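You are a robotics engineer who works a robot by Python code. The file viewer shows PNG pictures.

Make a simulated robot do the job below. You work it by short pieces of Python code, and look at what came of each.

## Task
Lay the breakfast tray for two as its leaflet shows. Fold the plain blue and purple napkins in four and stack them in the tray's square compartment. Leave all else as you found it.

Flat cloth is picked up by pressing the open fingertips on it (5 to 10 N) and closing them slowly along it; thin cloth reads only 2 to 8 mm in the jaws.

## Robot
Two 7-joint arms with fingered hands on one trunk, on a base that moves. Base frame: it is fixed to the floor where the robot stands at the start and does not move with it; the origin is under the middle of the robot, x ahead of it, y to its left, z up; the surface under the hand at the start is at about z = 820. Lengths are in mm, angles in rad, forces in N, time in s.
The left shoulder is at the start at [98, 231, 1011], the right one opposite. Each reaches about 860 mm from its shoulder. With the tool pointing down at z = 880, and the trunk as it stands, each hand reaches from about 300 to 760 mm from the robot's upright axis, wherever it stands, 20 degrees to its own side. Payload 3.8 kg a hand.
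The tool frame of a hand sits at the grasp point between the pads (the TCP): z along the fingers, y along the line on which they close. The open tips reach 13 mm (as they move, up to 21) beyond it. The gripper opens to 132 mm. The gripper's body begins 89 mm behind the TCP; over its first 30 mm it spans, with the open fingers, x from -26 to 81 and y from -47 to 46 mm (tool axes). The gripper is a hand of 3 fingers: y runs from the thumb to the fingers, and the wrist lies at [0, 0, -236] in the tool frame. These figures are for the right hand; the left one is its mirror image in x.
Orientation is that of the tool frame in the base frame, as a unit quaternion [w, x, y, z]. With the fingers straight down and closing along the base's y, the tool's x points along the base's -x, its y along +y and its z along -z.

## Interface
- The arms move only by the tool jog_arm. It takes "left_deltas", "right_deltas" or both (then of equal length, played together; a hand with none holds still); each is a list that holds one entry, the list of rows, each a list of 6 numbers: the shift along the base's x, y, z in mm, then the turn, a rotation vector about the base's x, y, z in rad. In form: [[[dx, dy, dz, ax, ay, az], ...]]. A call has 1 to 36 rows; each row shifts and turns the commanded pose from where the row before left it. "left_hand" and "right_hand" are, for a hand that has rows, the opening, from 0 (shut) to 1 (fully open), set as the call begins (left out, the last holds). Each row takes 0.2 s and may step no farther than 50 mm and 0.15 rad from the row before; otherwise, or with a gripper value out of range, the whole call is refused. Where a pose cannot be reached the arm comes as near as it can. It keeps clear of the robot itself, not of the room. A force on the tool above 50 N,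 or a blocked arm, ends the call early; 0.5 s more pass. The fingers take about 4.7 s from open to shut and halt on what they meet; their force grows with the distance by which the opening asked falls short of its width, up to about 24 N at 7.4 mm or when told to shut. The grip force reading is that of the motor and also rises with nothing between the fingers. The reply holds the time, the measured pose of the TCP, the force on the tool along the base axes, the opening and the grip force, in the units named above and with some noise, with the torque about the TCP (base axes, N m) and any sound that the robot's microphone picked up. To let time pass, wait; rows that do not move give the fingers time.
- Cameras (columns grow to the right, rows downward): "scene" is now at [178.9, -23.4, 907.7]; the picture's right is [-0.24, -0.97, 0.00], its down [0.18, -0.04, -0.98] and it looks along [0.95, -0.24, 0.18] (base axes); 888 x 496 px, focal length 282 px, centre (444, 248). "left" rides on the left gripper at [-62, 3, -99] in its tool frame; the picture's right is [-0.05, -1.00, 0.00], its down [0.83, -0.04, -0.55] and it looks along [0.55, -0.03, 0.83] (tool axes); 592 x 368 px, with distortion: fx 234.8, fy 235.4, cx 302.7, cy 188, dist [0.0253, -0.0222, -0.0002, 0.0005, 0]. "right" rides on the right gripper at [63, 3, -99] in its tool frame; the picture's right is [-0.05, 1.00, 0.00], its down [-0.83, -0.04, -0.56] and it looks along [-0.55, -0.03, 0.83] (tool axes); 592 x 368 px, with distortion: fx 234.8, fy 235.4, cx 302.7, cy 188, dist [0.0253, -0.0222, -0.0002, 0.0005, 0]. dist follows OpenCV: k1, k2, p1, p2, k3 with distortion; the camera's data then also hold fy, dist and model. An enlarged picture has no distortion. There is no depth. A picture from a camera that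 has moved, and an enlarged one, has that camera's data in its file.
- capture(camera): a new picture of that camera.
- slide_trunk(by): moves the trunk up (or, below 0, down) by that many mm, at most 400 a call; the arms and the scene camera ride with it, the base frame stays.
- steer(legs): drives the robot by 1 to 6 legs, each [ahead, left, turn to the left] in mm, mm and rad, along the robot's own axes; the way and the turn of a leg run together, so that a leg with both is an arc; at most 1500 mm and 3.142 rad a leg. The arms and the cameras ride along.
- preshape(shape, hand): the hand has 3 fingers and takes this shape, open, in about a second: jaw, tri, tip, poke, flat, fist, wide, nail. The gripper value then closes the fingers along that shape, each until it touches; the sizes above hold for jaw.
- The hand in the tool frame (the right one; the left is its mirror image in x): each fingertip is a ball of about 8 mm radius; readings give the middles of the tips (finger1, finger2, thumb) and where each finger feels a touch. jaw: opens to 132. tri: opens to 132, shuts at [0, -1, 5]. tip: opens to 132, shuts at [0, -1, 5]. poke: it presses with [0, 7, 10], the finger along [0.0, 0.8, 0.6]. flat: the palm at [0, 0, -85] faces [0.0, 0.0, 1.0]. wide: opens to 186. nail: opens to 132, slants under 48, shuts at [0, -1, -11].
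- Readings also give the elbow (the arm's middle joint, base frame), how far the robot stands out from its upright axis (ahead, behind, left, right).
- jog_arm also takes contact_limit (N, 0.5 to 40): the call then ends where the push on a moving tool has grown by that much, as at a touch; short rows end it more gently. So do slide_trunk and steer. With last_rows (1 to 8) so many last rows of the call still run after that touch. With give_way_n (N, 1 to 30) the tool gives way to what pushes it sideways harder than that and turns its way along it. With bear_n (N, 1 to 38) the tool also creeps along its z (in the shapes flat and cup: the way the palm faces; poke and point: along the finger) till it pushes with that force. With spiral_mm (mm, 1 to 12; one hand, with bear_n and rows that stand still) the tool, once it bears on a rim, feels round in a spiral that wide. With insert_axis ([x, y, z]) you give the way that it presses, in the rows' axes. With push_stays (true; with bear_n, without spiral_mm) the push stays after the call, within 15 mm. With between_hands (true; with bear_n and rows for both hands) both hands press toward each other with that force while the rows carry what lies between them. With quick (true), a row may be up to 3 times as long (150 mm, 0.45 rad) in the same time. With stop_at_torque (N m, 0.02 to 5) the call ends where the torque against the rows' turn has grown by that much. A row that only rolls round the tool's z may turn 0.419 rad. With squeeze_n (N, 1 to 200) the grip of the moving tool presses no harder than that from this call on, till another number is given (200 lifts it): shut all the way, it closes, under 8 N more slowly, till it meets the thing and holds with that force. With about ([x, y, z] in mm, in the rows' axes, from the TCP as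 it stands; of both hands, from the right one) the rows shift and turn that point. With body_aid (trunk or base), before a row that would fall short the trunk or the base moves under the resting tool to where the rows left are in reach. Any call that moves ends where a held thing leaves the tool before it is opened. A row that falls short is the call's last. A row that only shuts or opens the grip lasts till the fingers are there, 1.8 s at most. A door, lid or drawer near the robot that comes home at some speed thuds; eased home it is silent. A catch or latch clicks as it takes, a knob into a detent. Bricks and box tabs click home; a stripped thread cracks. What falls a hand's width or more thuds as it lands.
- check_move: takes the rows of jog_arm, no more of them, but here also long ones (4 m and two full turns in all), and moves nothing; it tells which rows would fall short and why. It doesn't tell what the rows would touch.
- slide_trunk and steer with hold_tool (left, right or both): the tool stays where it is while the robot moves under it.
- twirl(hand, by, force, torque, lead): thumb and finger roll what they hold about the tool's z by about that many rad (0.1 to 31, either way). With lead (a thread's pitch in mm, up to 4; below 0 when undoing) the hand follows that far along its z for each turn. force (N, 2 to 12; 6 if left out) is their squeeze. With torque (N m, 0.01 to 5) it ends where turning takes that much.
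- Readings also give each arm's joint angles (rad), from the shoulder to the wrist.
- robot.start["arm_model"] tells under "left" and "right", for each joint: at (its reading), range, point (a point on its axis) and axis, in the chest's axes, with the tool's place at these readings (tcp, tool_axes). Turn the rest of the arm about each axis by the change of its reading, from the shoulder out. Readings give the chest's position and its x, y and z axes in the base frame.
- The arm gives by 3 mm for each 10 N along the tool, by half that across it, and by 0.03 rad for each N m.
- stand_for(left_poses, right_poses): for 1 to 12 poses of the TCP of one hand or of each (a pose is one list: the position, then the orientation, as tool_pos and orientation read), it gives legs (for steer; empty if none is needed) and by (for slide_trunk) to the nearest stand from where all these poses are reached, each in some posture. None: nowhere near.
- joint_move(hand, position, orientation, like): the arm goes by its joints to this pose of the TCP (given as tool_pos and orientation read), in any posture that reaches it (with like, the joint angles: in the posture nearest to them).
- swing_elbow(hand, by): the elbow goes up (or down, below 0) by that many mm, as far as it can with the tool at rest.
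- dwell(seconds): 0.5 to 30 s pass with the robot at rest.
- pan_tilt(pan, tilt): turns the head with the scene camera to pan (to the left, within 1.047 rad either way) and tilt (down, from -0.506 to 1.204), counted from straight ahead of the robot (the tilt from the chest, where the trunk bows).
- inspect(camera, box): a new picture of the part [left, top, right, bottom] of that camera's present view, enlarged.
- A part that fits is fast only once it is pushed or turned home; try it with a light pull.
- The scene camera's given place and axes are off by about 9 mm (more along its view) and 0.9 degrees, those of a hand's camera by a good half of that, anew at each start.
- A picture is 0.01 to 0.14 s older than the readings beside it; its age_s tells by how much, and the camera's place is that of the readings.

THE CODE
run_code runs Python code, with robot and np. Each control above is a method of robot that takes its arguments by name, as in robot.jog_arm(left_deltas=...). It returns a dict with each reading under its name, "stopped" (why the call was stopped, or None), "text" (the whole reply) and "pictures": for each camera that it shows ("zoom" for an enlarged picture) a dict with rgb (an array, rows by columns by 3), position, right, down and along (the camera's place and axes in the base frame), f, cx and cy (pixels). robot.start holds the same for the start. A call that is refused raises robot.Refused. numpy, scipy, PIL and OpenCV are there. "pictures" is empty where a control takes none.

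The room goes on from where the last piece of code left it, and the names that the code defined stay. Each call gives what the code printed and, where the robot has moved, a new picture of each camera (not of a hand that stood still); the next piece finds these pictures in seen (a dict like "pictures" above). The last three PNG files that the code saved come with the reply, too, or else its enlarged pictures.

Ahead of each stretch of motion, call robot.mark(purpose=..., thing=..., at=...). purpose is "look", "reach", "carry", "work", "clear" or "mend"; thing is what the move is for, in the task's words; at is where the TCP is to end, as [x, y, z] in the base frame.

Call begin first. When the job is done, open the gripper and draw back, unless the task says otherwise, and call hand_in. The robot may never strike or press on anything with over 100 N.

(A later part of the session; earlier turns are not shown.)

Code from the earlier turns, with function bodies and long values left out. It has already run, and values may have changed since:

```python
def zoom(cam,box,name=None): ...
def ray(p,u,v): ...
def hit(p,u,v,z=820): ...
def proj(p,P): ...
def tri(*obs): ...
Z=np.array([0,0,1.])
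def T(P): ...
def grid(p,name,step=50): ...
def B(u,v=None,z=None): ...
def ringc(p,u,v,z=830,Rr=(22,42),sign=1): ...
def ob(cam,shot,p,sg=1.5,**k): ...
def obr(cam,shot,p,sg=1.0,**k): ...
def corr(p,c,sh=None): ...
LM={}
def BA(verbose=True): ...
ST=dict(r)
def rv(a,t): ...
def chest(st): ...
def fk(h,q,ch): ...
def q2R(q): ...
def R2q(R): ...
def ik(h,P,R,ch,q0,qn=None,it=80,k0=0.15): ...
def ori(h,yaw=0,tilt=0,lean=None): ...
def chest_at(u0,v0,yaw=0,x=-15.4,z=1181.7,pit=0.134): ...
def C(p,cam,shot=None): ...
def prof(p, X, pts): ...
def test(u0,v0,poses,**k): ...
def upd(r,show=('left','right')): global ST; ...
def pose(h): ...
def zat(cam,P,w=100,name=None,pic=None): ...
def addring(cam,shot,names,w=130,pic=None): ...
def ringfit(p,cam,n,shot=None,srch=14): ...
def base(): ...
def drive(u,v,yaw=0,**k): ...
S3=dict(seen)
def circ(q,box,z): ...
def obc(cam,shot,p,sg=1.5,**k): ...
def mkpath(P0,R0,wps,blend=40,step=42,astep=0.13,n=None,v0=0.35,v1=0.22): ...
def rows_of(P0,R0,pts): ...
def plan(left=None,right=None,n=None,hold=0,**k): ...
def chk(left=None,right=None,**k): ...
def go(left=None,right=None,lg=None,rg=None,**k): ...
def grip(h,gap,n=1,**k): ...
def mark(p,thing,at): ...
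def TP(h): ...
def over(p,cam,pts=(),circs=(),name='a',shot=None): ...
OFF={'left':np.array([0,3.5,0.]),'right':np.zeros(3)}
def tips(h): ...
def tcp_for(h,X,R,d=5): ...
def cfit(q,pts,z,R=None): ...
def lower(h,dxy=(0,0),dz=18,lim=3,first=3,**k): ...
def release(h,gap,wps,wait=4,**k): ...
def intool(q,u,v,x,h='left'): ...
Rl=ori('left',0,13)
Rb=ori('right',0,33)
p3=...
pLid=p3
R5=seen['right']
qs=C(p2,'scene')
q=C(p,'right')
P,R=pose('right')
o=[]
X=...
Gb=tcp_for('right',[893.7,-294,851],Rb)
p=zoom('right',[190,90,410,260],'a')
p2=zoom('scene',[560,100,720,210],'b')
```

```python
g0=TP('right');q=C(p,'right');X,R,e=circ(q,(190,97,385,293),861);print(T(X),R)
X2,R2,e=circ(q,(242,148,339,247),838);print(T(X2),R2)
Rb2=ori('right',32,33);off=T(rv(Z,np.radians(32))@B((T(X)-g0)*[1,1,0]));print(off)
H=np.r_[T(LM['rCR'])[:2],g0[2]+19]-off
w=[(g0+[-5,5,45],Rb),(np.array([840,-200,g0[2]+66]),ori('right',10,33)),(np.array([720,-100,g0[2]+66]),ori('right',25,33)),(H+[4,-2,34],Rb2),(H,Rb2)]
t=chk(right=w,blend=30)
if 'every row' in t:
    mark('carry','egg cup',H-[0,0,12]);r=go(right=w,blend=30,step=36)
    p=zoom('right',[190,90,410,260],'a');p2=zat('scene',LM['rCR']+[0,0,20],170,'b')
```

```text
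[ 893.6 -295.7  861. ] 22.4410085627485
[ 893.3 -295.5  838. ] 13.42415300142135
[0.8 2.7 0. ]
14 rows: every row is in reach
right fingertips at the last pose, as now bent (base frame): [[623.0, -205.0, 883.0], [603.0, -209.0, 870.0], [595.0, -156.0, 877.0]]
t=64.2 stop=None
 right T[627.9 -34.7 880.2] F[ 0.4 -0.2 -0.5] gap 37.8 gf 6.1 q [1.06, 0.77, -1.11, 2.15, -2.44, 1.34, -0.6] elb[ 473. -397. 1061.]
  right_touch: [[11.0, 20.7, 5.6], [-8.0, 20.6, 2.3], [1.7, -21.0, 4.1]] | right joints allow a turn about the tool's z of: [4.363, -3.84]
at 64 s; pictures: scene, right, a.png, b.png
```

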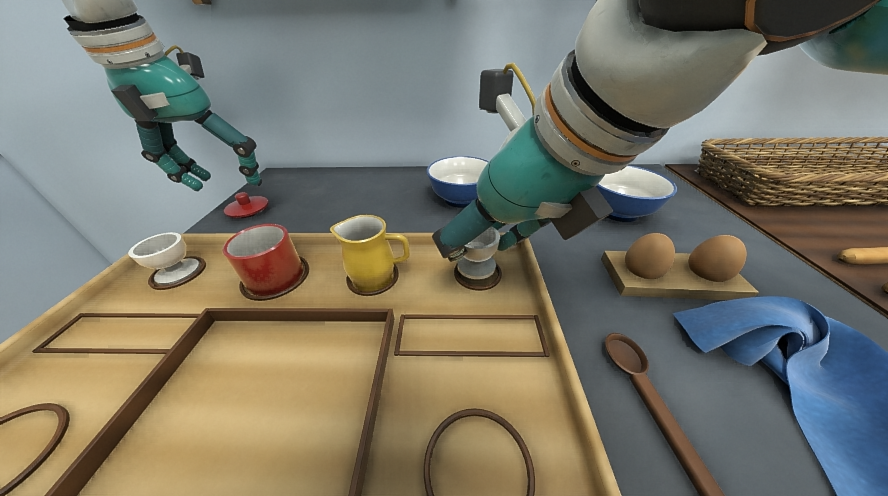

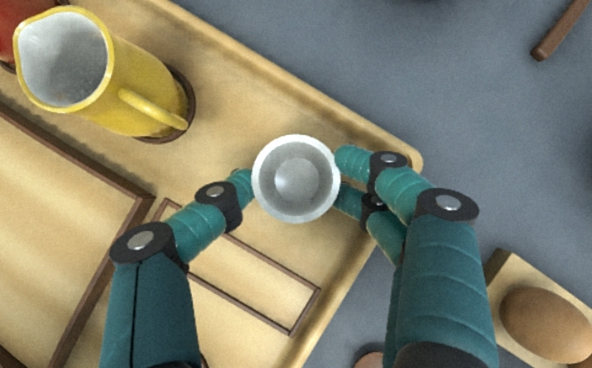

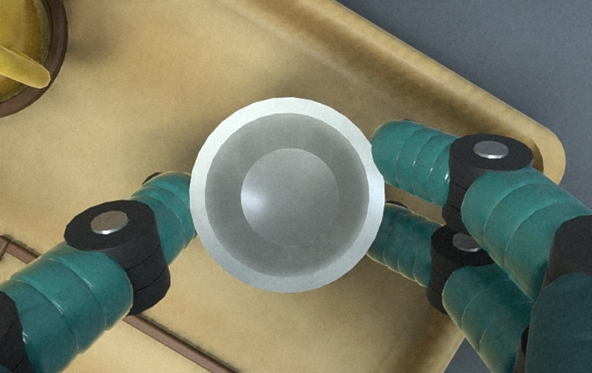

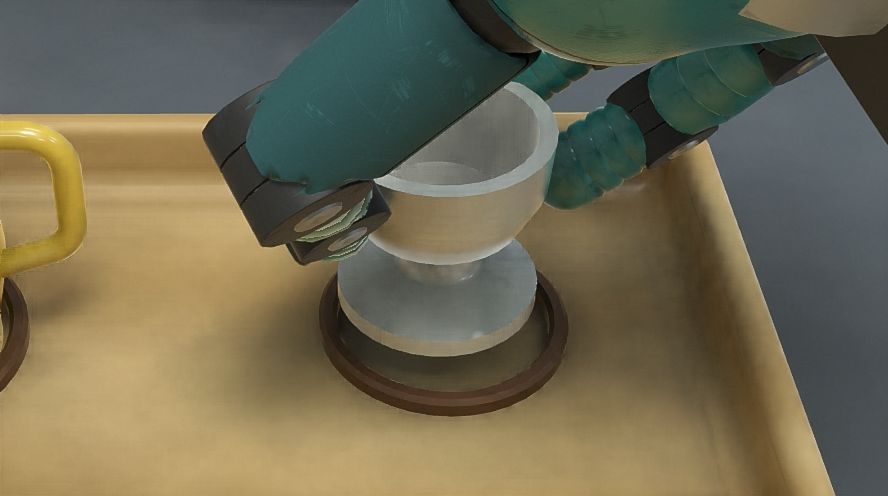

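```python
q=C(p2,'scene')
print('ring',cfit(q,[(318,322),(330,362),(380,402),(450,416),(510,405),(555,370),(569,330),(558,292),(332,280)],825))
for z in(835,837): print('base',cfit(q,[(341,305),(365,333),(400,351),(445,357),(490,348),(520,327),(536,298)],z))
q=C(p,'right');X,R,e=circ(q,(241,148,338,247),857);print('inside',T(X),R)
q=C(seen['right'],'right');print([T(hit(q,*uv,829)-LM[n]) for n,uv in dict(sR_fl=(167,200),sR_fr=(320,289),sR_nr=(291,334)).items()],T(LM['rCR']))
```

```text
ring (array([631. , -33.3, 825. ]), 27.8, 0.7)
base (array([631.5, -31.2, 835. ]), 21.4, 0.3)
base (array([629.3, -31. , 837. ]), 21.2, 0.3)
inside [628.4 -32.2 857. ] 13.402369150707116
[array([ 2. , -1.2,  0.1]), array([ 1.8, -1.1,  0.5]), array([1.2, 0.4, 0.5])] [628.8 -33.  827.4]
at 64 s; pictures: none, as the robot has not moved
```

```python
r=lower('right',(1.5,-2),18);print(TP('right')[2]-g0[2])
p2=zat('scene',LM['rCR']+[0,0,20],170,'b')
```

```text
t=66.1 stop=stopped in row 7 (right hand): the force on the tool changed by as much as was asked; the commanded pose now lies on the row's line, as far along as the tool got
 right T[629.6 -37.1 868.4] F[0.4 0.1 0.6] gap 38.1 gf 8.0 q [1.04, 0.77, -1.12, 2.13, -2.46, 1.31, -0.61] elb[ 469. -399. 1055.]
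  right_touch: [[10.4, 22.4, 5.6], [-8.0, 20.7, 3.2], [1.0, -21.4, 3.9]] | right joints allow a turn about the tool's z of: [4.363, -3.84] | stopped in row 7 (right hand): the force on the tool changed by as much as was asked; the commanded pose now lies on the row's line, as far along as the tool got
7.0
at 66 s; pictures: scene, right, b.png
```

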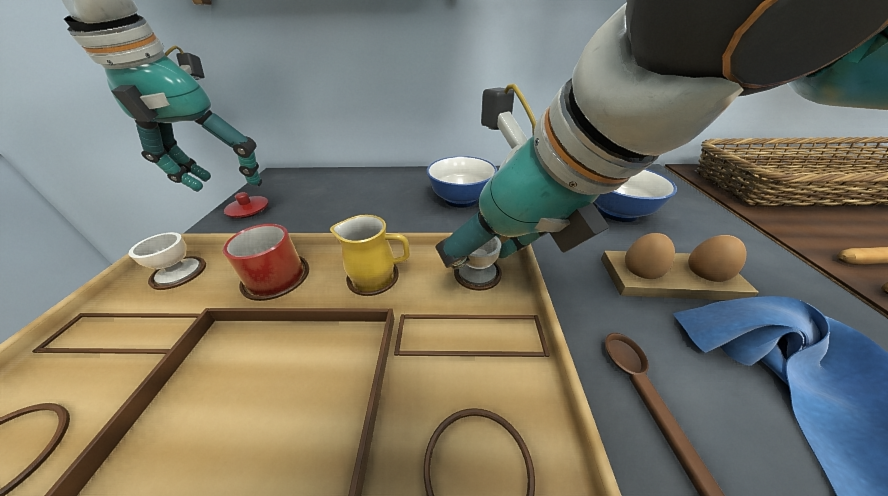

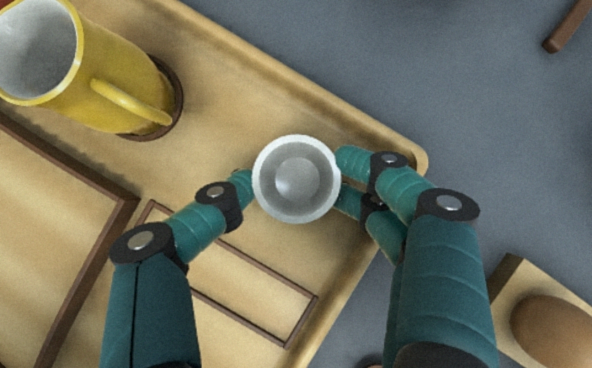

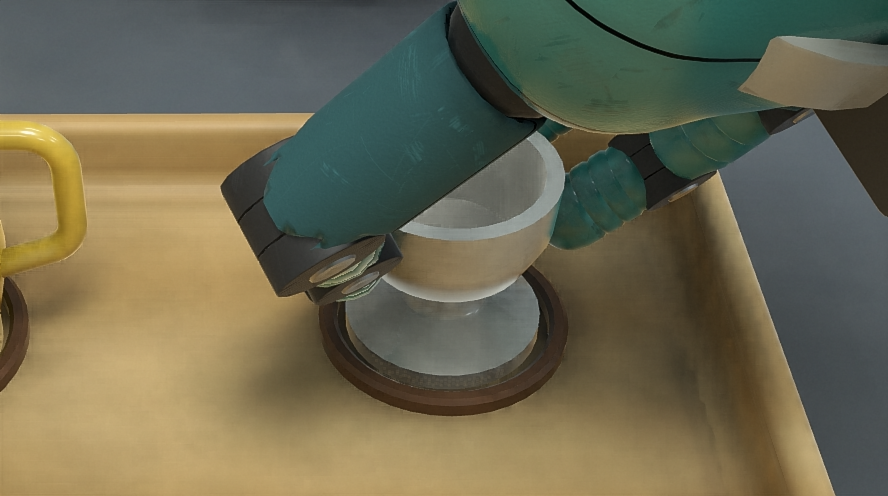

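```python
q=C(pLid,'left');X,R,e=circ(q,(202,60,376,235),829);print(T(X),R);X2,R2,e=circ(q,(262,135,316,189),846);print(T(X2),R2)
CUPR=TP('right')+off;print(CUPR)
c=TP('right');Re=ori('right',40,6);Ge=tcp_for('right',[625.4,-285,853],Re)
LC=np.r_[T(X)[:2],845];Gl=tcp_for('left',LC,Rl)
wl=[(Gl+[-4,0,16],Rl),(Gl,Rl)]
wr=[(c+[-3,-2,55],Rb2),(np.array([622,-200,930]),ori('right',38,14)),(Ge+[0,0,50],Re)]
t=chk(left=wl,right=wr)
if 'every row' in t:
    mark('clear','egg cup',c+[0,0,55]);r=grip('right',62,n=3)
    mark('reach','lid',Gl);r=go(left=wl,right=wr,lg=34,rg=66)
    p=zoom('right',[150,40,460,240],'a');p2=zat('scene',B(LC)+[0,0,5],110);over(p2,'scene',tips('left'),[],'b');p3=zoom('left',[200,110,400,240]);over(p3,'left',tips('left'),[],'c')
```

```text
[781.3 322.2 829. ] 31.220525623470856
[781.4 322.3 846. ] 8.752178509268008
[630.4 -34.5 868.4]
10 rows: every row is in reach
left fingertips at the last pose, as now bent (base frame): [[856.0, 160.0, 848.0], [833.0, 164.0, 843.0], [825.0, 86.0, 847.0]]
right fingertips at the last pose, as now bent (base frame): [[566.0, -445.0, 909.0], [544.0, -454.0, 907.0], [531.0, -402.0, 909.0]]
t=67.6 stop=None
 right T[629.8 -37.1 868.2] F[ 0.3  0.1 -0.1] gap 61.4 gf 0.1 q [1.04, 0.77, -1.12, 2.13, -2.46, 1.31, -0.61] elb[ 469. -399. 1055.]
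  left_mean force: [-1.13, -0.54, 0.39] | right_mean force: [0.23, 0.0, 0.18] | right joints allow a turn about the tool's z of: [4.363, -3.84]
t=70.1 stop=None
 left T[780.2 318.2 850.5] F[-0.9 -0.7  0.3] gap 33.2 gf 0.0 q [1.39, 1.05, -1.48, 1.33, -1.64, 1.05, -0.96] elb[ 472.  440. 1176.]
 right T[ 628.1 -286.1  912.7] F[0.1 0.1 0. ] gap 64.9 gf 0.0 q [1.07, 1.31, -0.96, 1.96, -1.67, 1.41, -1.4] elb[ 395. -511. 1167.]
  left joints allow a turn about the tool's z of: [1.92, -4.014] | right joints allow a turn about the tool's z of: [4.363, -1.571]
at 70 s; pictures: scene, right, left, a.png, b.png, c.png
```

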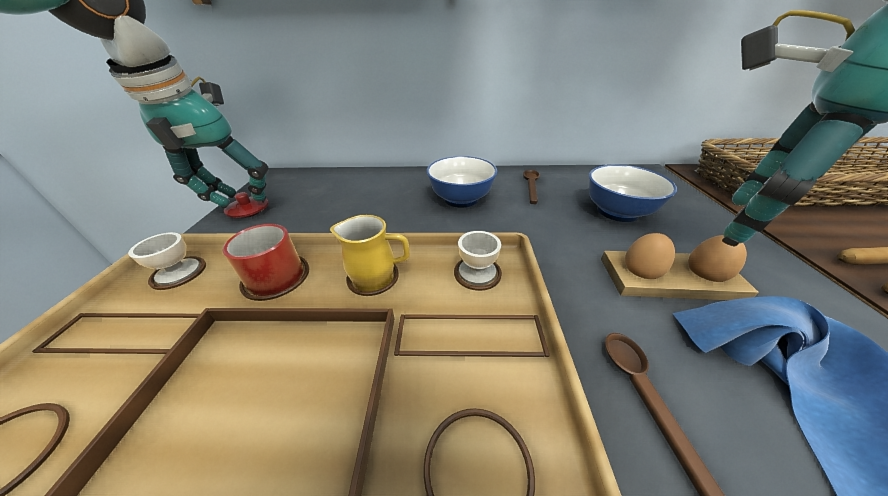

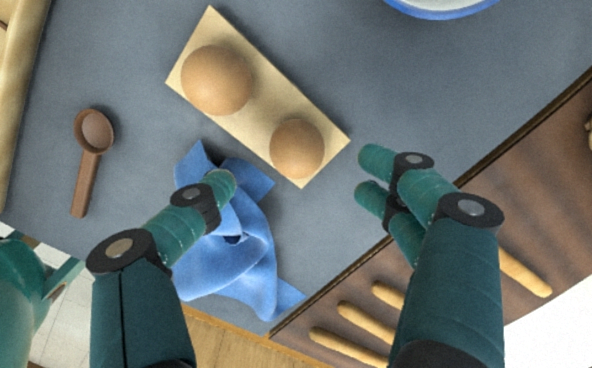

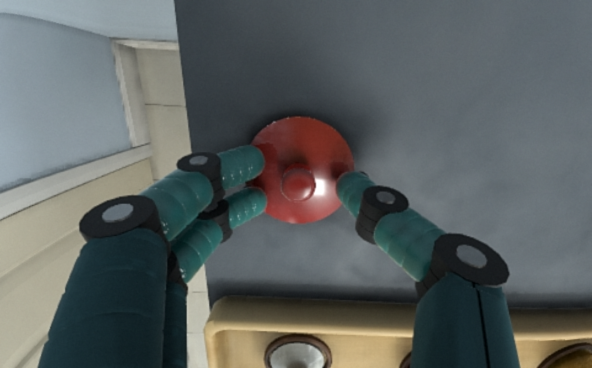

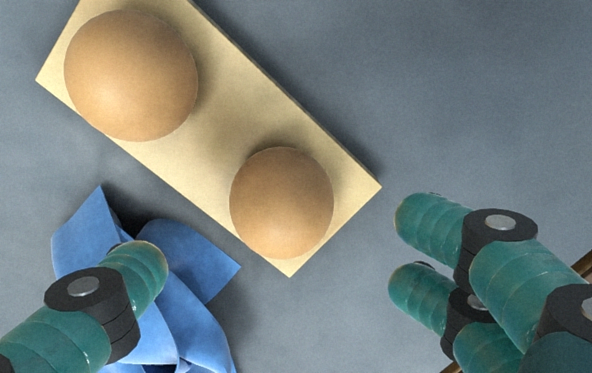

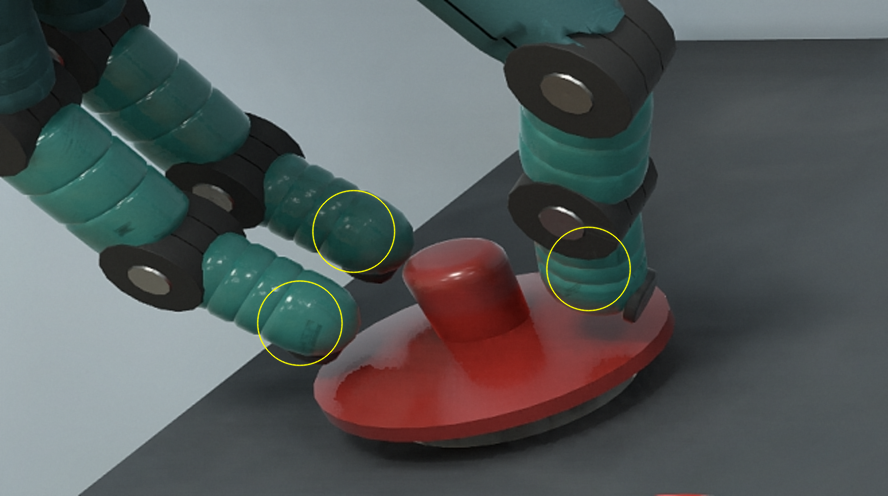

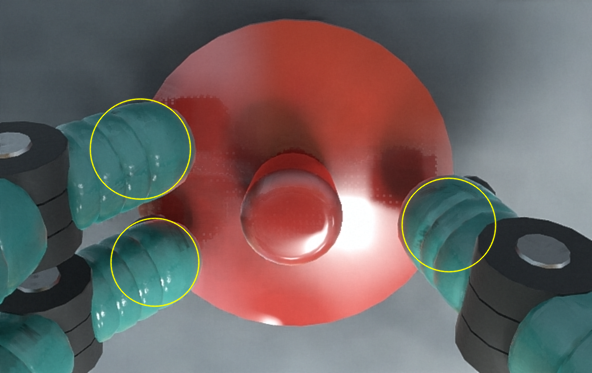

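```python
pEgg=p
Rl=ori('left',0,8);Gl=tcp_for('left',[781.3,322.2,843.2],Rl)
r=go(left=[(Gl,Rl)],lg=0,squeeze_n=8,n=2,hold=4)
r=grip('left',0)
p2=zat('scene',B(LC)+[0,0,5],110,'b');p3=zoom('left',[200,110,400,240],'c')
```

```text
t=71.9 stop=None
 left T[780.4 318.6 848.5] F[-0.6 -0.8  2.2] gap 10.3 gf 8.1 q [1.4, 0.99, -1.47, 1.21, -1.56, 1.14, -1.06] elb[ 483.  426. 1172.]
  left_mean force: [-0.67, 0.18, 3.3] | left_touch: [[-7.1, 4.0, 3.5], [8.1, 4.8, 9.7], [-1.0, -10.4, 3.0]] | right_mean force: [0.18, 0.13, 0.04] | left joints allow a turn about the tool's z of: [1.92, -4.014]
t=72.2 stop=None
 left T[780.4 318.7 848.4] F[-0.4 -1.   2.5] gap 10.8 gf 7.9 q [1.4, 0.99, -1.47, 1.21, -1.56, 1.14, -1.06] elb[ 483.  426. 1172.]
  left_mean force: [-0.62, -0.79, 2.35] | left_touch: [[-6.6, 5.3, 3.8], [7.1, 4.0, 10.5], [-1.4, -9.9, 3.3]] | right_mean force: [0.18, 0.11, 0.02] | left joints allow a turn about the tool's z of: [1.92, -4.014]
at 72 s; pictures: scene, left, b.png, c.png
```

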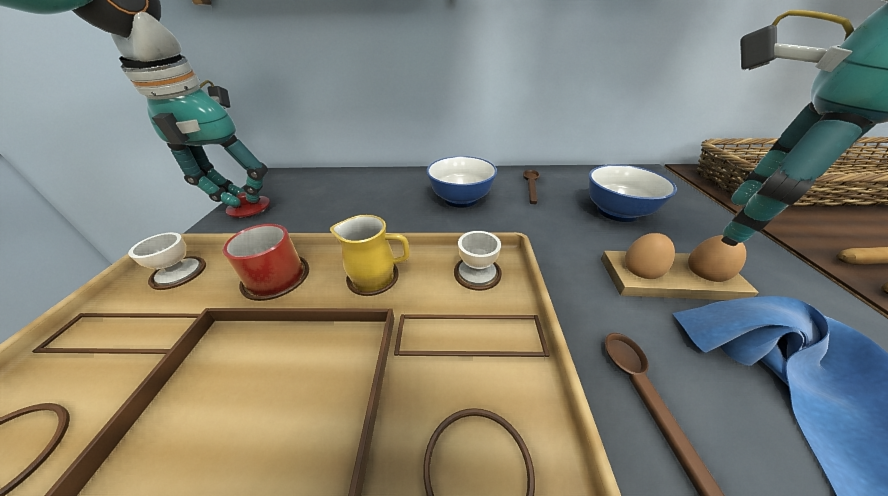

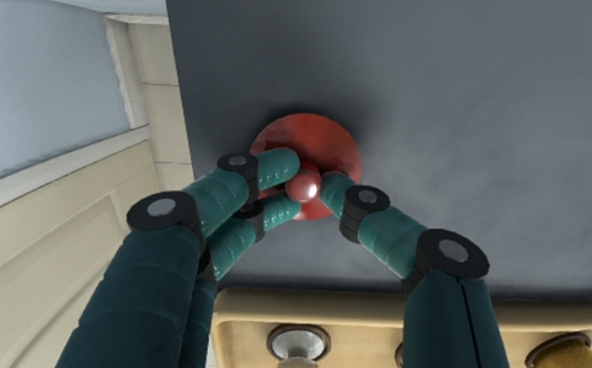

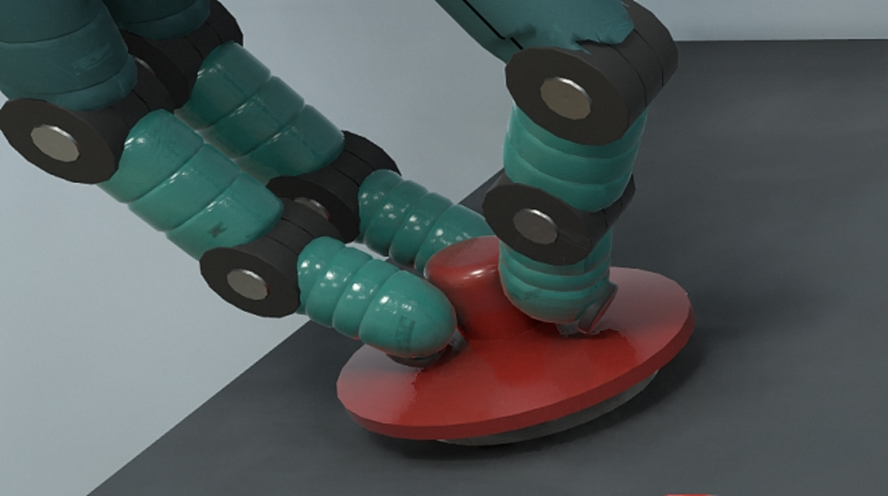

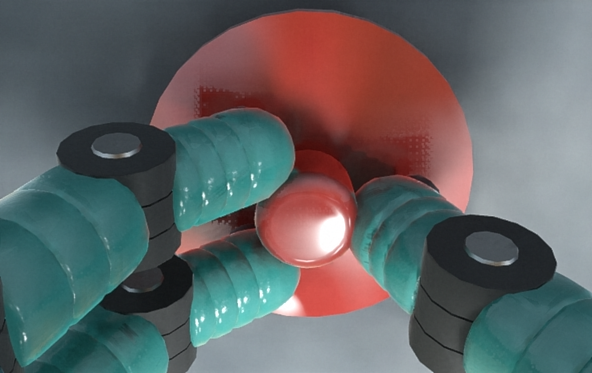

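```python
g0=TP('left');q=C(p3,'left');X,R,e=circ(q,(150,9,473,317),829);print(T(X),R)
off=(T(X)-g0)*[1,1,0];print(off)
H=np.r_[[621.5,197.5],g0[2]+67]-off
w=[(g0+[-6,-2,20],Rl),(np.array([730,280,895]),Rl),(np.array([675,235,935]),Rl),(H+[3,2,18],Rl),(H,Rl)]
t=chk(left=w,blend=25)
if 'every row' in t:
    mark('carry','lid',H-[0,0,13]);r=go(left=w,blend=25,step=34)
    p=zoom('left',[190,90,410,260],'a');p2=zat('scene',LM['rP']+[0,0,50],190,'b')
```

```text
[782.3 319.5 829. ] 30.793003682180675
[ 1.9  0.8 -0. ]
9 rows: every row is in reach
left fingertips at the last pose, as now bent (base frame): [[663.0, 50.0, 912.0], [640.0, 54.0, 909.0], [645.0, 28.0, 912.0]]
t=74.6 stop=None
 left T[619.5 197.3 915.2] F[-0.4 -0.4 -0.3] gap 9.9 gf 7.8 q [1.52, 1.17, -1.47, 2.06, -1.71, 1.26, -0.33] elb[ 456.  457. 1225.]
  left_touch: [[-7.4, 5.2, 3.9], [5.0, 3.2, 4.8], [-1.5, -10.0, 2.4]] | left joints allow a turn about the tool's z of: [2.618, -3.316]
at 75 s; pictures: scene, left, a.png, b.png
```

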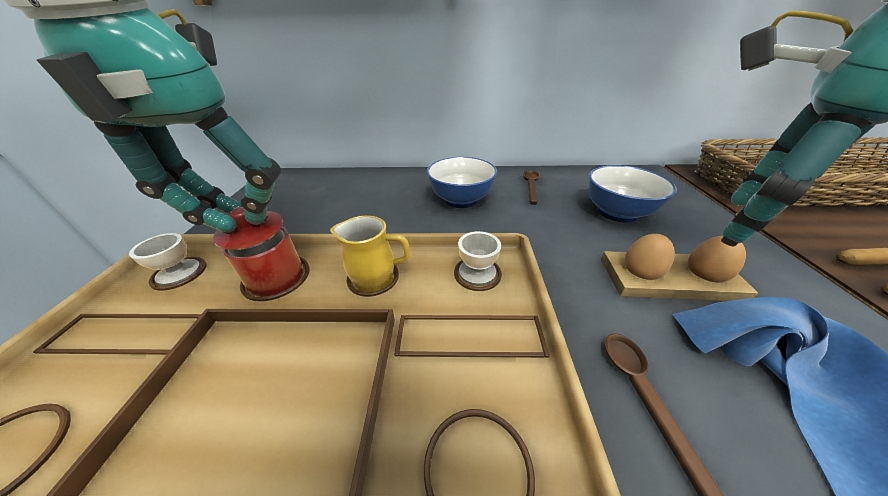

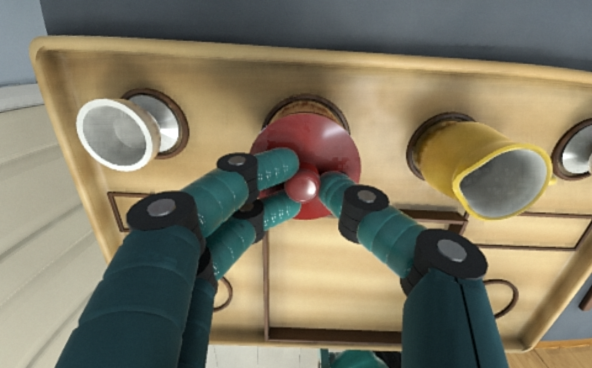

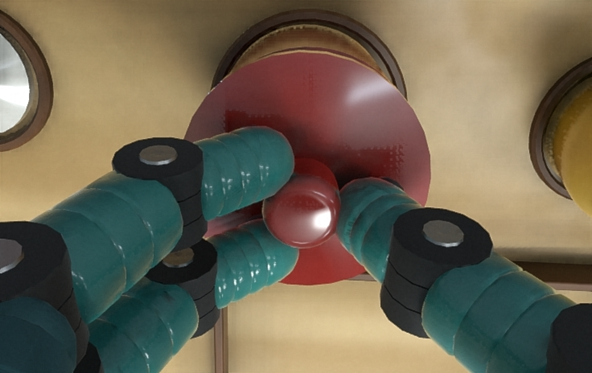

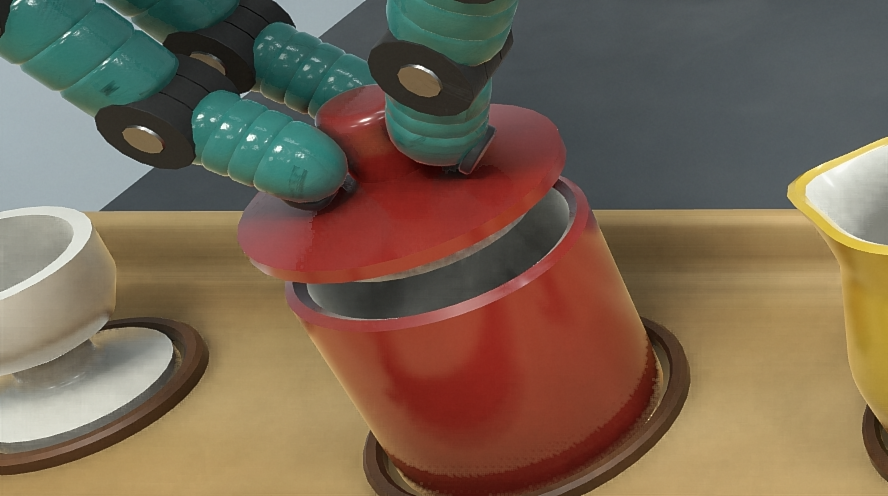

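```python
q=C(p2,'scene')
print('pot',cfit(q,[(285,292),(300,315),(340,329),(390,331),(450,321),(510,293),(565,248),(590,208),(580,186)],877))
for z in(891,893,895): print('lid',cfit(q,[(246,258),(270,275),(320,283),(380,276),(450,253),(510,222),(555,182)],z))
q=C(p,'left');print('ring',cfit(q,[(213,85),(235,41),(270,17),(310,9),(350,17),(385,42),(404,80)],826));print('potbase',cfit(q,[(240,55),(270,33),(310,25),(350,34),(380,58)],824))
print('lid',cfit(q,[(187,135),(215,88),(255,60),(305,51),(360,62),(405,95),(430,165),(424,205),(330,282)],896))
```

```text
pot (array([625.9, 200.3, 877. ]), 30.2, 1.4)
lid (array([625.6, 201.9, 891. ]), 30.8, 0.4)
lid (array([622.7, 199.4, 893. ]), 30.4, 0.4)
lid (array([619.8, 196.8, 895. ]), 30.0, 0.4)
ring (array([619.9, 196.4, 826. ]), 36.5, 0.2)
potbase (array([616.3, 196.4, 824. ]), 34.7, 0.1)
lid (array([621.7, 198.6, 896. ]), 30.8, 0.2)
at 75 s; pictures: none, as the robot has not moved
```

```python
r=lower('left',(-0.5,-1.5),20);print(TP('left')[2]-g0[2])
p2=zat('scene',LM['rP']+[0,0,50],190,'b')
```

```text
t=76.5 stop=stopped in row 7 (left hand): the force on the tool changed by as much as was asked; the commanded pose now lies on the row's line, as far along as the tool got
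 left T[619.3 195.1 901.7] F[-0.6 -0.7  1.4] gap 9.7 gf 8.3 q [1.5, 1.15, -1.48, 2.05, -1.74, 1.25, -0.32] elb[ 459.  455. 1217.]
  left_touch: [[-6.9, 5.7, 3.8], [7.4, 5.5, 9.2], [-1.5, -10.6, 3.1]] | left joints allow a turn about the tool's z of: [2.618, -3.316] | stopped in row 7 (left hand): the force on the tool changed by as much as was asked; the commanded pose now lies on the row's line, as far along as the tool got
53.30000000000007
at 77 s; pictures: scene, left, b.png
```

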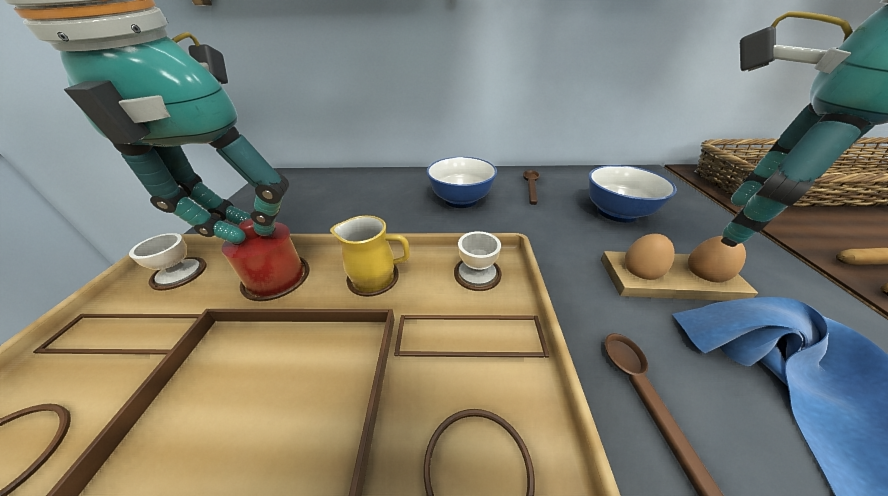

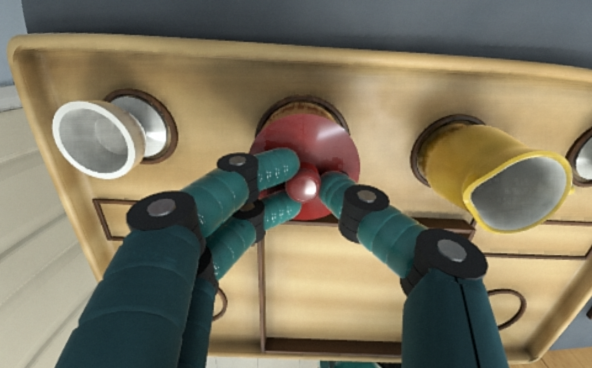

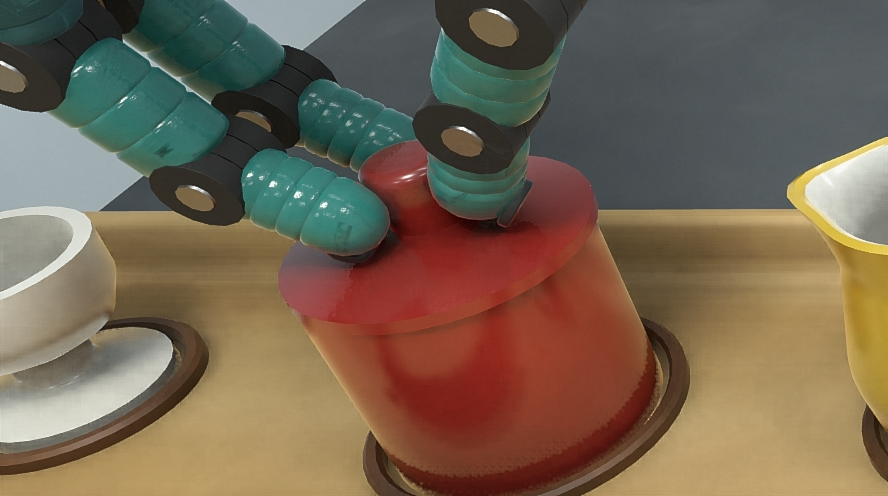

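```python
q=C(pEgg,'right');qs=C(S3['scene'],'scene')
X,e=tri((q,282,202.5),(qs,718,258));print(T(X),e,T(hit(q,282,202.5,850)));E2=T(X)
X,e=tri((q,131,75),(qs,650,255.5));print(T(X),e);E1=T(X)
c=TP('left');Ge=tcp_for('right',[E2[0],E2[1],852],Re)
mark('clear','lid',c+[0,0,55]);r=grip('left',36,n=3)
mark('reach','egg',Ge);r=go(left=[(c+[0,0,35],Rl),(c+[0,-15,60],ori('left',-10,12))],right=[(Ge,Re)],lg=64,rg=62,n=7)
p=zoom('right',[190,90,410,260]);over(p,'right',tips('right'),[],'a');p2=zat('scene',B(E2),170);over(p2,'scene',tips('right'),[(B(E2),20.5)],'b')
```

```text
[ 625.3 -286.1  850.4] [0.4, 0.4] [ 624.9 -286.5  850. ]
[ 629.7 -217.1  850.6] [0.1, 0.1]
t=78.1 stop=None
 left T[619.7 195.3 901.5] F[-0.5 -0.6  0.2] gap 35.6 gf 0.0 q [1.5, 1.15, -1.48, 2.05, -1.74, 1.25, -0.32] elb[ 458.  455. 1217.]
  left_mean force: [-0.64, -0.42, 0.64] | right_mean force: [0.05, 0.35, -0.11] | left joints allow a turn about the tool's z of: [2.618, -3.316]
t=79.9 stop=None
 left T[619.3 180.4 961.8] F[-0.6 -0.8  0.6] gap 63.4 gf 0.0 q [1.58, 1.2, -1.41, 2.13, -1.69, 1.29, -0.44] elb[ 451.  458. 1245.]
 right T[ 629.  -286.4  862.1] F[-0.4 -0.3  0. ] gap 61.4 gf 0.0 q [1.0, 1.25, -1.01, 1.91, -1.77, 1.33, -1.4] elb[ 396. -508. 1142.]
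  left joints allow a turn about the tool's z of: [2.443, -3.491] | right joints allow a turn about the tool's z of: [4.712, -1.571]
at 80 s; pictures: scene, right, left, a.png, b.png
```

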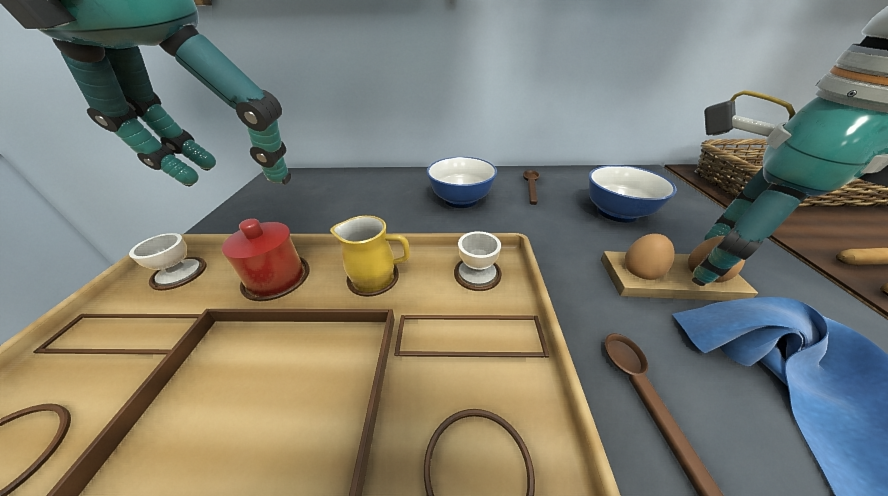

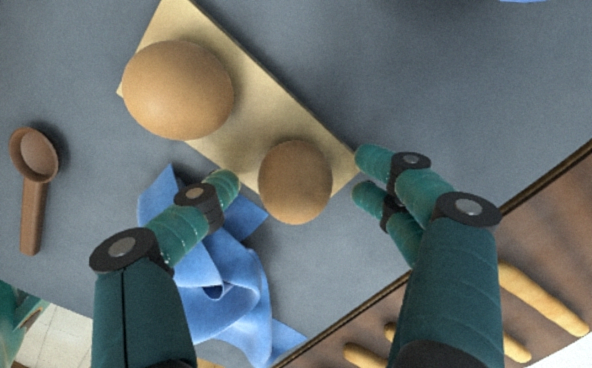

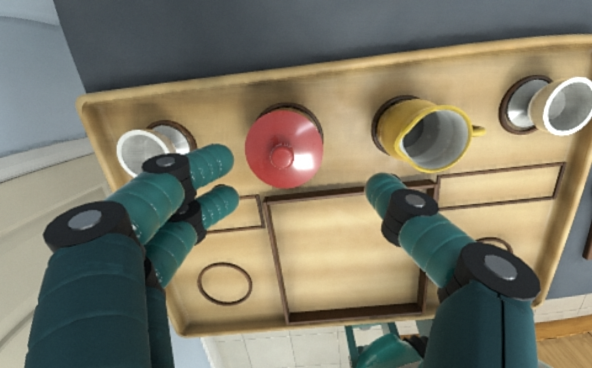

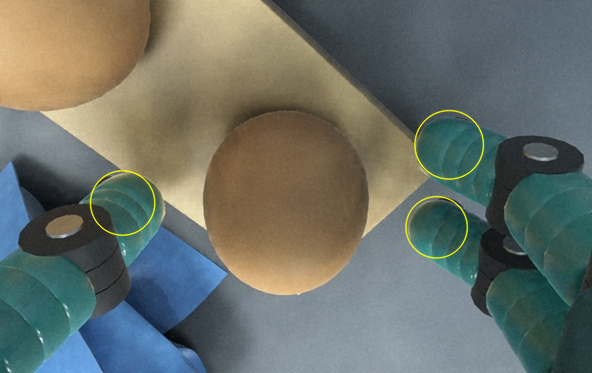

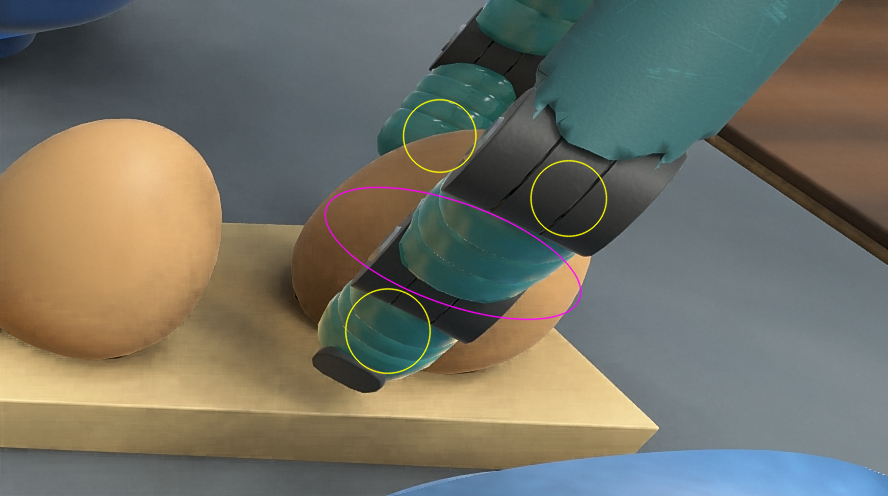

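```python
r=grip('right',0,n=2,squeeze_n=7)
r=grip('right',0)
p=zoom('right',[190,90,410,260],'a');print(ST['right_fingertips'])
```

```text
t=81.8 stop=None
 right T[ 628.9 -286.4  862.7] F[0.6 0.2 0.2] gap 33.7 gf 5.3 q [1.0, 1.25, -1.01, 1.91, -1.76, 1.34, -1.41] elb[ 396. -507. 1142.]
  left_mean force: [-1.09, -0.52, 0.55] | right_mean force: [-0.2, -0.13, 0.05] | right_touch: [[8.1, 17.8, 7.5], [-9.0, 19.5, 6.9], [0.0, -19.7, 6.2]] | right joints allow a turn about the tool's z of: [4.712, -1.571]
t=82.4 stop=None
 right T[ 628.9 -286.3  862.6] F[0.4 0.4 0.1] gap 32.8 gf 6.2 q [1.0, 1.25, -1.01, 1.91, -1.76, 1.34, -1.41] elb[ 396. -507. 1142.]
  left_mean force: [-1.14, -0.47, 0.51] | right_mean force: [0.24, 0.2, -0.03] | right_touch: [[8.0, 18.1, 7.4], [-8.9, 19.3, 6.4], [-0.5, -19.9, 6.5]] | right joints allow a turn about the tool's z of: [4.712, -1.571]
[[11.4, 23.5, 5.2], [-12.1, 25.2, 4.6], [0.3, -25.8, 3.5]]
at 82 s; pictures: scene, right, a.png
```

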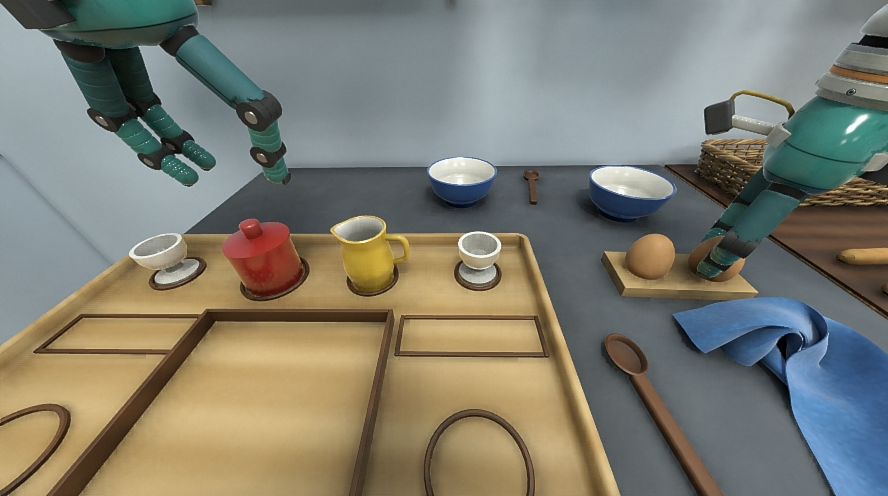

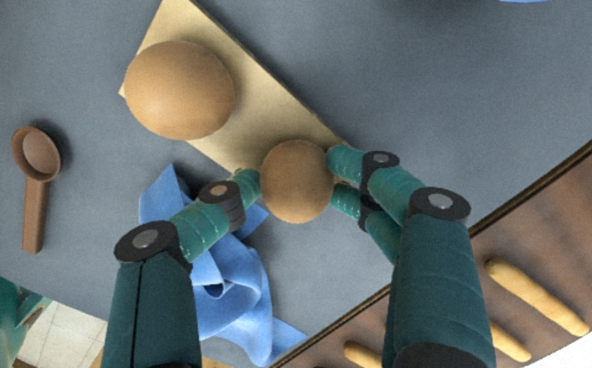

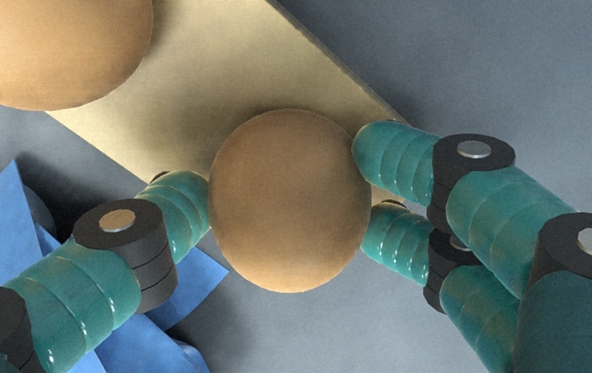

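```python
g0=TP('right');off=(E2+[0.3,-0.4,0]-g0)*[1,1,0];print(off)
H=np.r_[CUPR[:2],g0[2]+52]-off
w=[(g0+[0,0,72],Re),(H+[0,-3,22],Re),(H,Re)]
t=chk(right=w,blend=20)
if 'every row' in t:
    mark('carry','egg',H-[0,0,22]);r=go(right=w,blend=20,step=30)
    p=zoom('right',[190,70,410,240],'a');p2=zat('scene',LM['rCR']+[0,0,50],170,'b');p3=zoom('left',[470,40,592,160],'c')
```

```text
[-3.3 -0.2 -0. ]
11 rows: every row is in reach
right fingertips at the last pose, as now bent (base frame): [[629.0, -200.0, 911.0], [608.0, -211.0, 908.0], [596.0, -160.0, 910.0]]
t=85.5 stop=None
 right T[633.  -34.7 913.9] F[ 0.2 -0.3 -0.6] gap 32.6 gf 7.0 q [1.35, 0.64, -1.11, 1.77, -1.83, 1.58, -0.92] elb[ 523. -335. 1127.]
  right_touch: [[8.6, 17.5, 7.1], [-8.5, 20.3, 6.4], [-0.3, -19.8, 6.0]] | right joints allow a turn about the tool's z of: [4.014, -2.094]
at 86 s; pictures: scene, right, a.png, b.png, c.png
```

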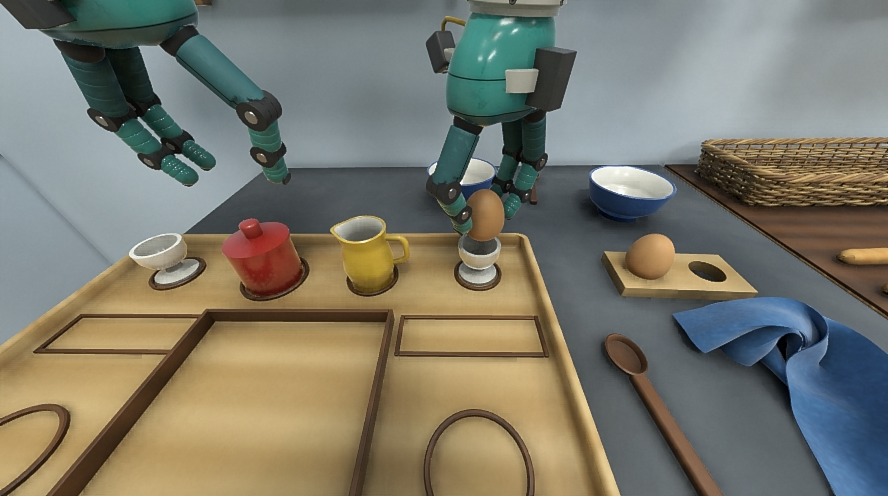

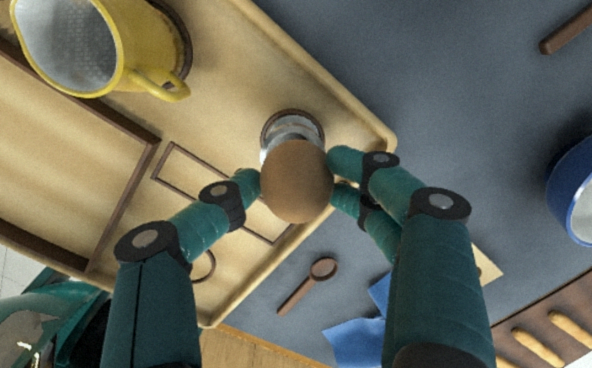

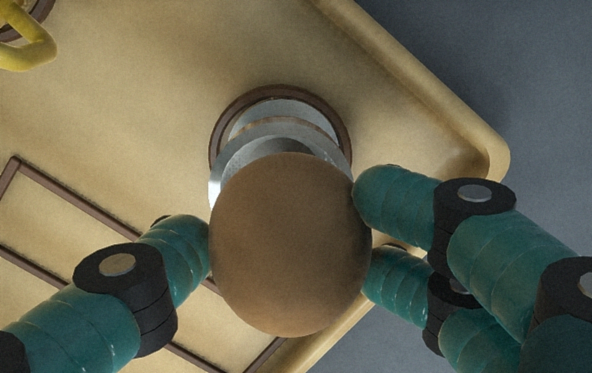

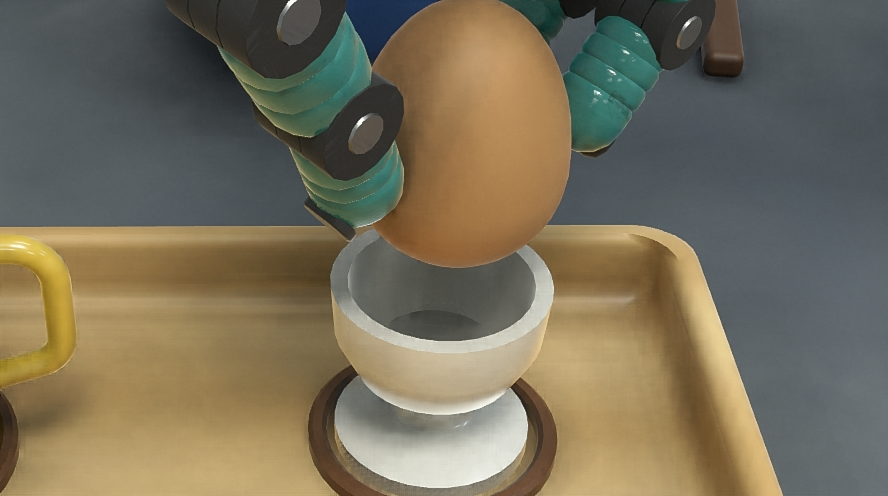

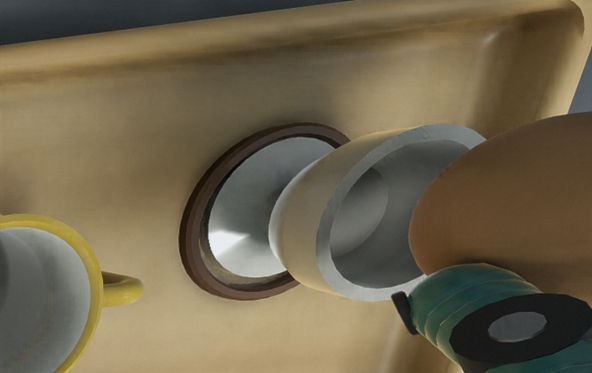

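```python
q=C(p,'right');qs=C(p2,'scene')
X,e=tri((q,290.5,244),(qs,467,132));print('egg',T(X),e,T(hit(q,290.5,244,901.7)),T(hit(qs,467,132,901.7)))
print('cup hand',cfit(q,[(209,185),(222,155),(250,133),(282,126),(315,134),(342,155),(351,180)],868.5))
print('cup scene',cfit(qs,[(331,280),(345,320),(390,347),(445,354),(500,343),(540,318),(554,288),(540,255),(350,242)],868.5))
```

```text
egg [629.8 -35.7 903.9] [0.2, 0.2] [628.9 -36.5 901.7] [633.3 -36.  901.7]
cup hand (array([626.2, -34.5, 868.5]), 22.5, 0.4)
cup scene (array([629.9, -32.5, 868.5]), 22.5, 0.8)
at 86 s; pictures: none, as the robot has not moved
```

```python
r=lower('right',(-2.8,2.6),32,lim=2,first=4);print(TP('right')[2]-g0[2])
p2=zat('scene',LM['rCR']+[0,0,50],170,'b')
```

```text
t=88.1 stop=stopped in row 10 (right hand): the force on the tool changed by as much as was asked; the commanded pose now lies on the row's line, as far along as the tool got
 right T[630.8 -32.6 894.4] F[ 0.7 -0.1  0.4] gap 32.6 gf 7.2 q [1.33, 0.63, -1.13, 1.77, -1.87, 1.55, -0.91] elb[ 521. -333. 1116.]
  right_touch: [[9.1, 17.4, 7.2], [-8.9, 20.7, 6.9], [0.3, -19.1, 6.5]] | right joints allow a turn about the tool's z of: [4.189, -2.094] | stopped in row 10 (right hand): the force on the tool changed by as much as was asked; the commanded pose now lies on the row's line, as far along as the tool got
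31.799999999999955
at 88 s; pictures: scene, right, b.png
```

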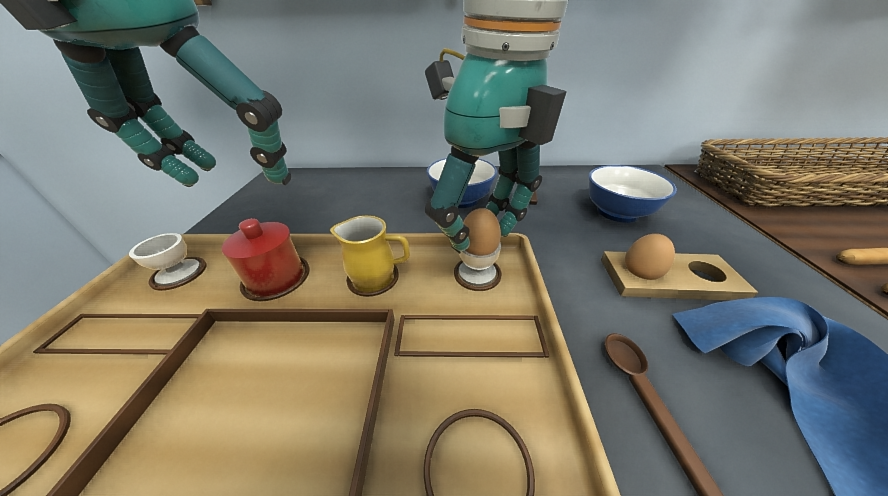

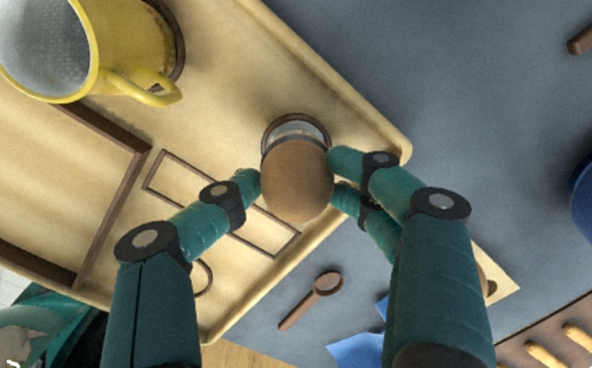

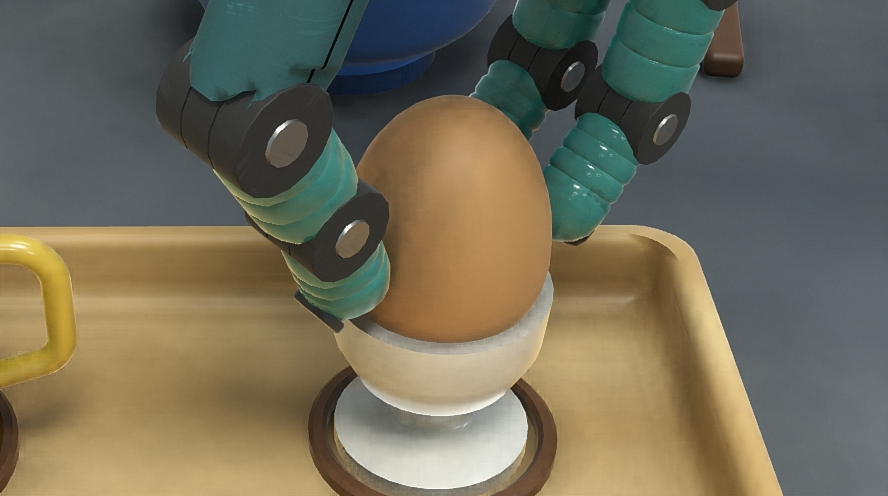

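```python
c=TP('right');cl=TP('left')
Re1=ori('left',-55,16);Ge1=tcp_for('left',[E1[0],E1[1],851],Re1)
wr=[(c+[0,0,55],Re),(np.array([690,-230,965]),ori('right',15,10)),(np.array([730,-400,950]),ori('right',0,12))]
wl=[(np.array([625,0,975]),ori('left',-35,15)),(Ge1+[-4,25,85],Re1),(Ge1+[0,0,48],Re1)]
chk(right=wr);chk(left=wl+[(Ge1,Re1)])
ch=chest(ST)
for h,P,R in[('left',Ge1,Re1),('right',*wr[-1])]:
    q,e,er,pts=ik(h,B(P),R,ch,ST[h+'_joint angles']);print(e,q.round(2).tolist(),T(pts[3]),T(pts[5]))
chk(left=wl,right=wr)
```

```text
13 rows: every row is in reach
right fingertips at the last pose, as now bent (base frame): [[621.0, -588.0, 948.0], [598.0, -583.0, 942.0], [621.0, -536.0, 946.0]]
14 rows: left hand would fall short: row 6, 7, 8, 9, 10, 11 (row 6: the arm would meet the other arm; short by 41.0 mm and 0.087 rad; the last pose is in reach with the trunk moved by -200.0 mm; with body_aid the robot looks for a place from which the rows are in reach)
left fingertips at the last pose, as now bent (base frame): [[599.0, -358.0, 855.0], [590.0, -336.0, 848.0], [519.0, -376.0, 852.0]]
3.7086633798288704e-06 [1.64, 0.02, -1.47, 1.13, -1.77, 1.11, -1.06] [ 518.4  119.1 1146.8] [ 588.6 -164.6 1083.1]
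3.1839458887455986e-05 [1.12, 1.3, -0.9, 1.53, -1.7, 1.4, -1.1] [ 401.6 -506.9 1176.7] [ 680.9 -400.  1181.2]
13 rows: every row is in reach
left fingertips at the last pose, as now bent (base frame): [[599.0, -357.0, 903.0], [590.0, -336.0, 896.0], [519.0, -376.0, 900.0]]
right fingertips at the last pose, as now bent (base frame): [[621.0, -588.0, 948.0], [598.0, -583.0, 942.0], [621.0, -536.0, 946.0]]
at 88 s; pictures: scene
```

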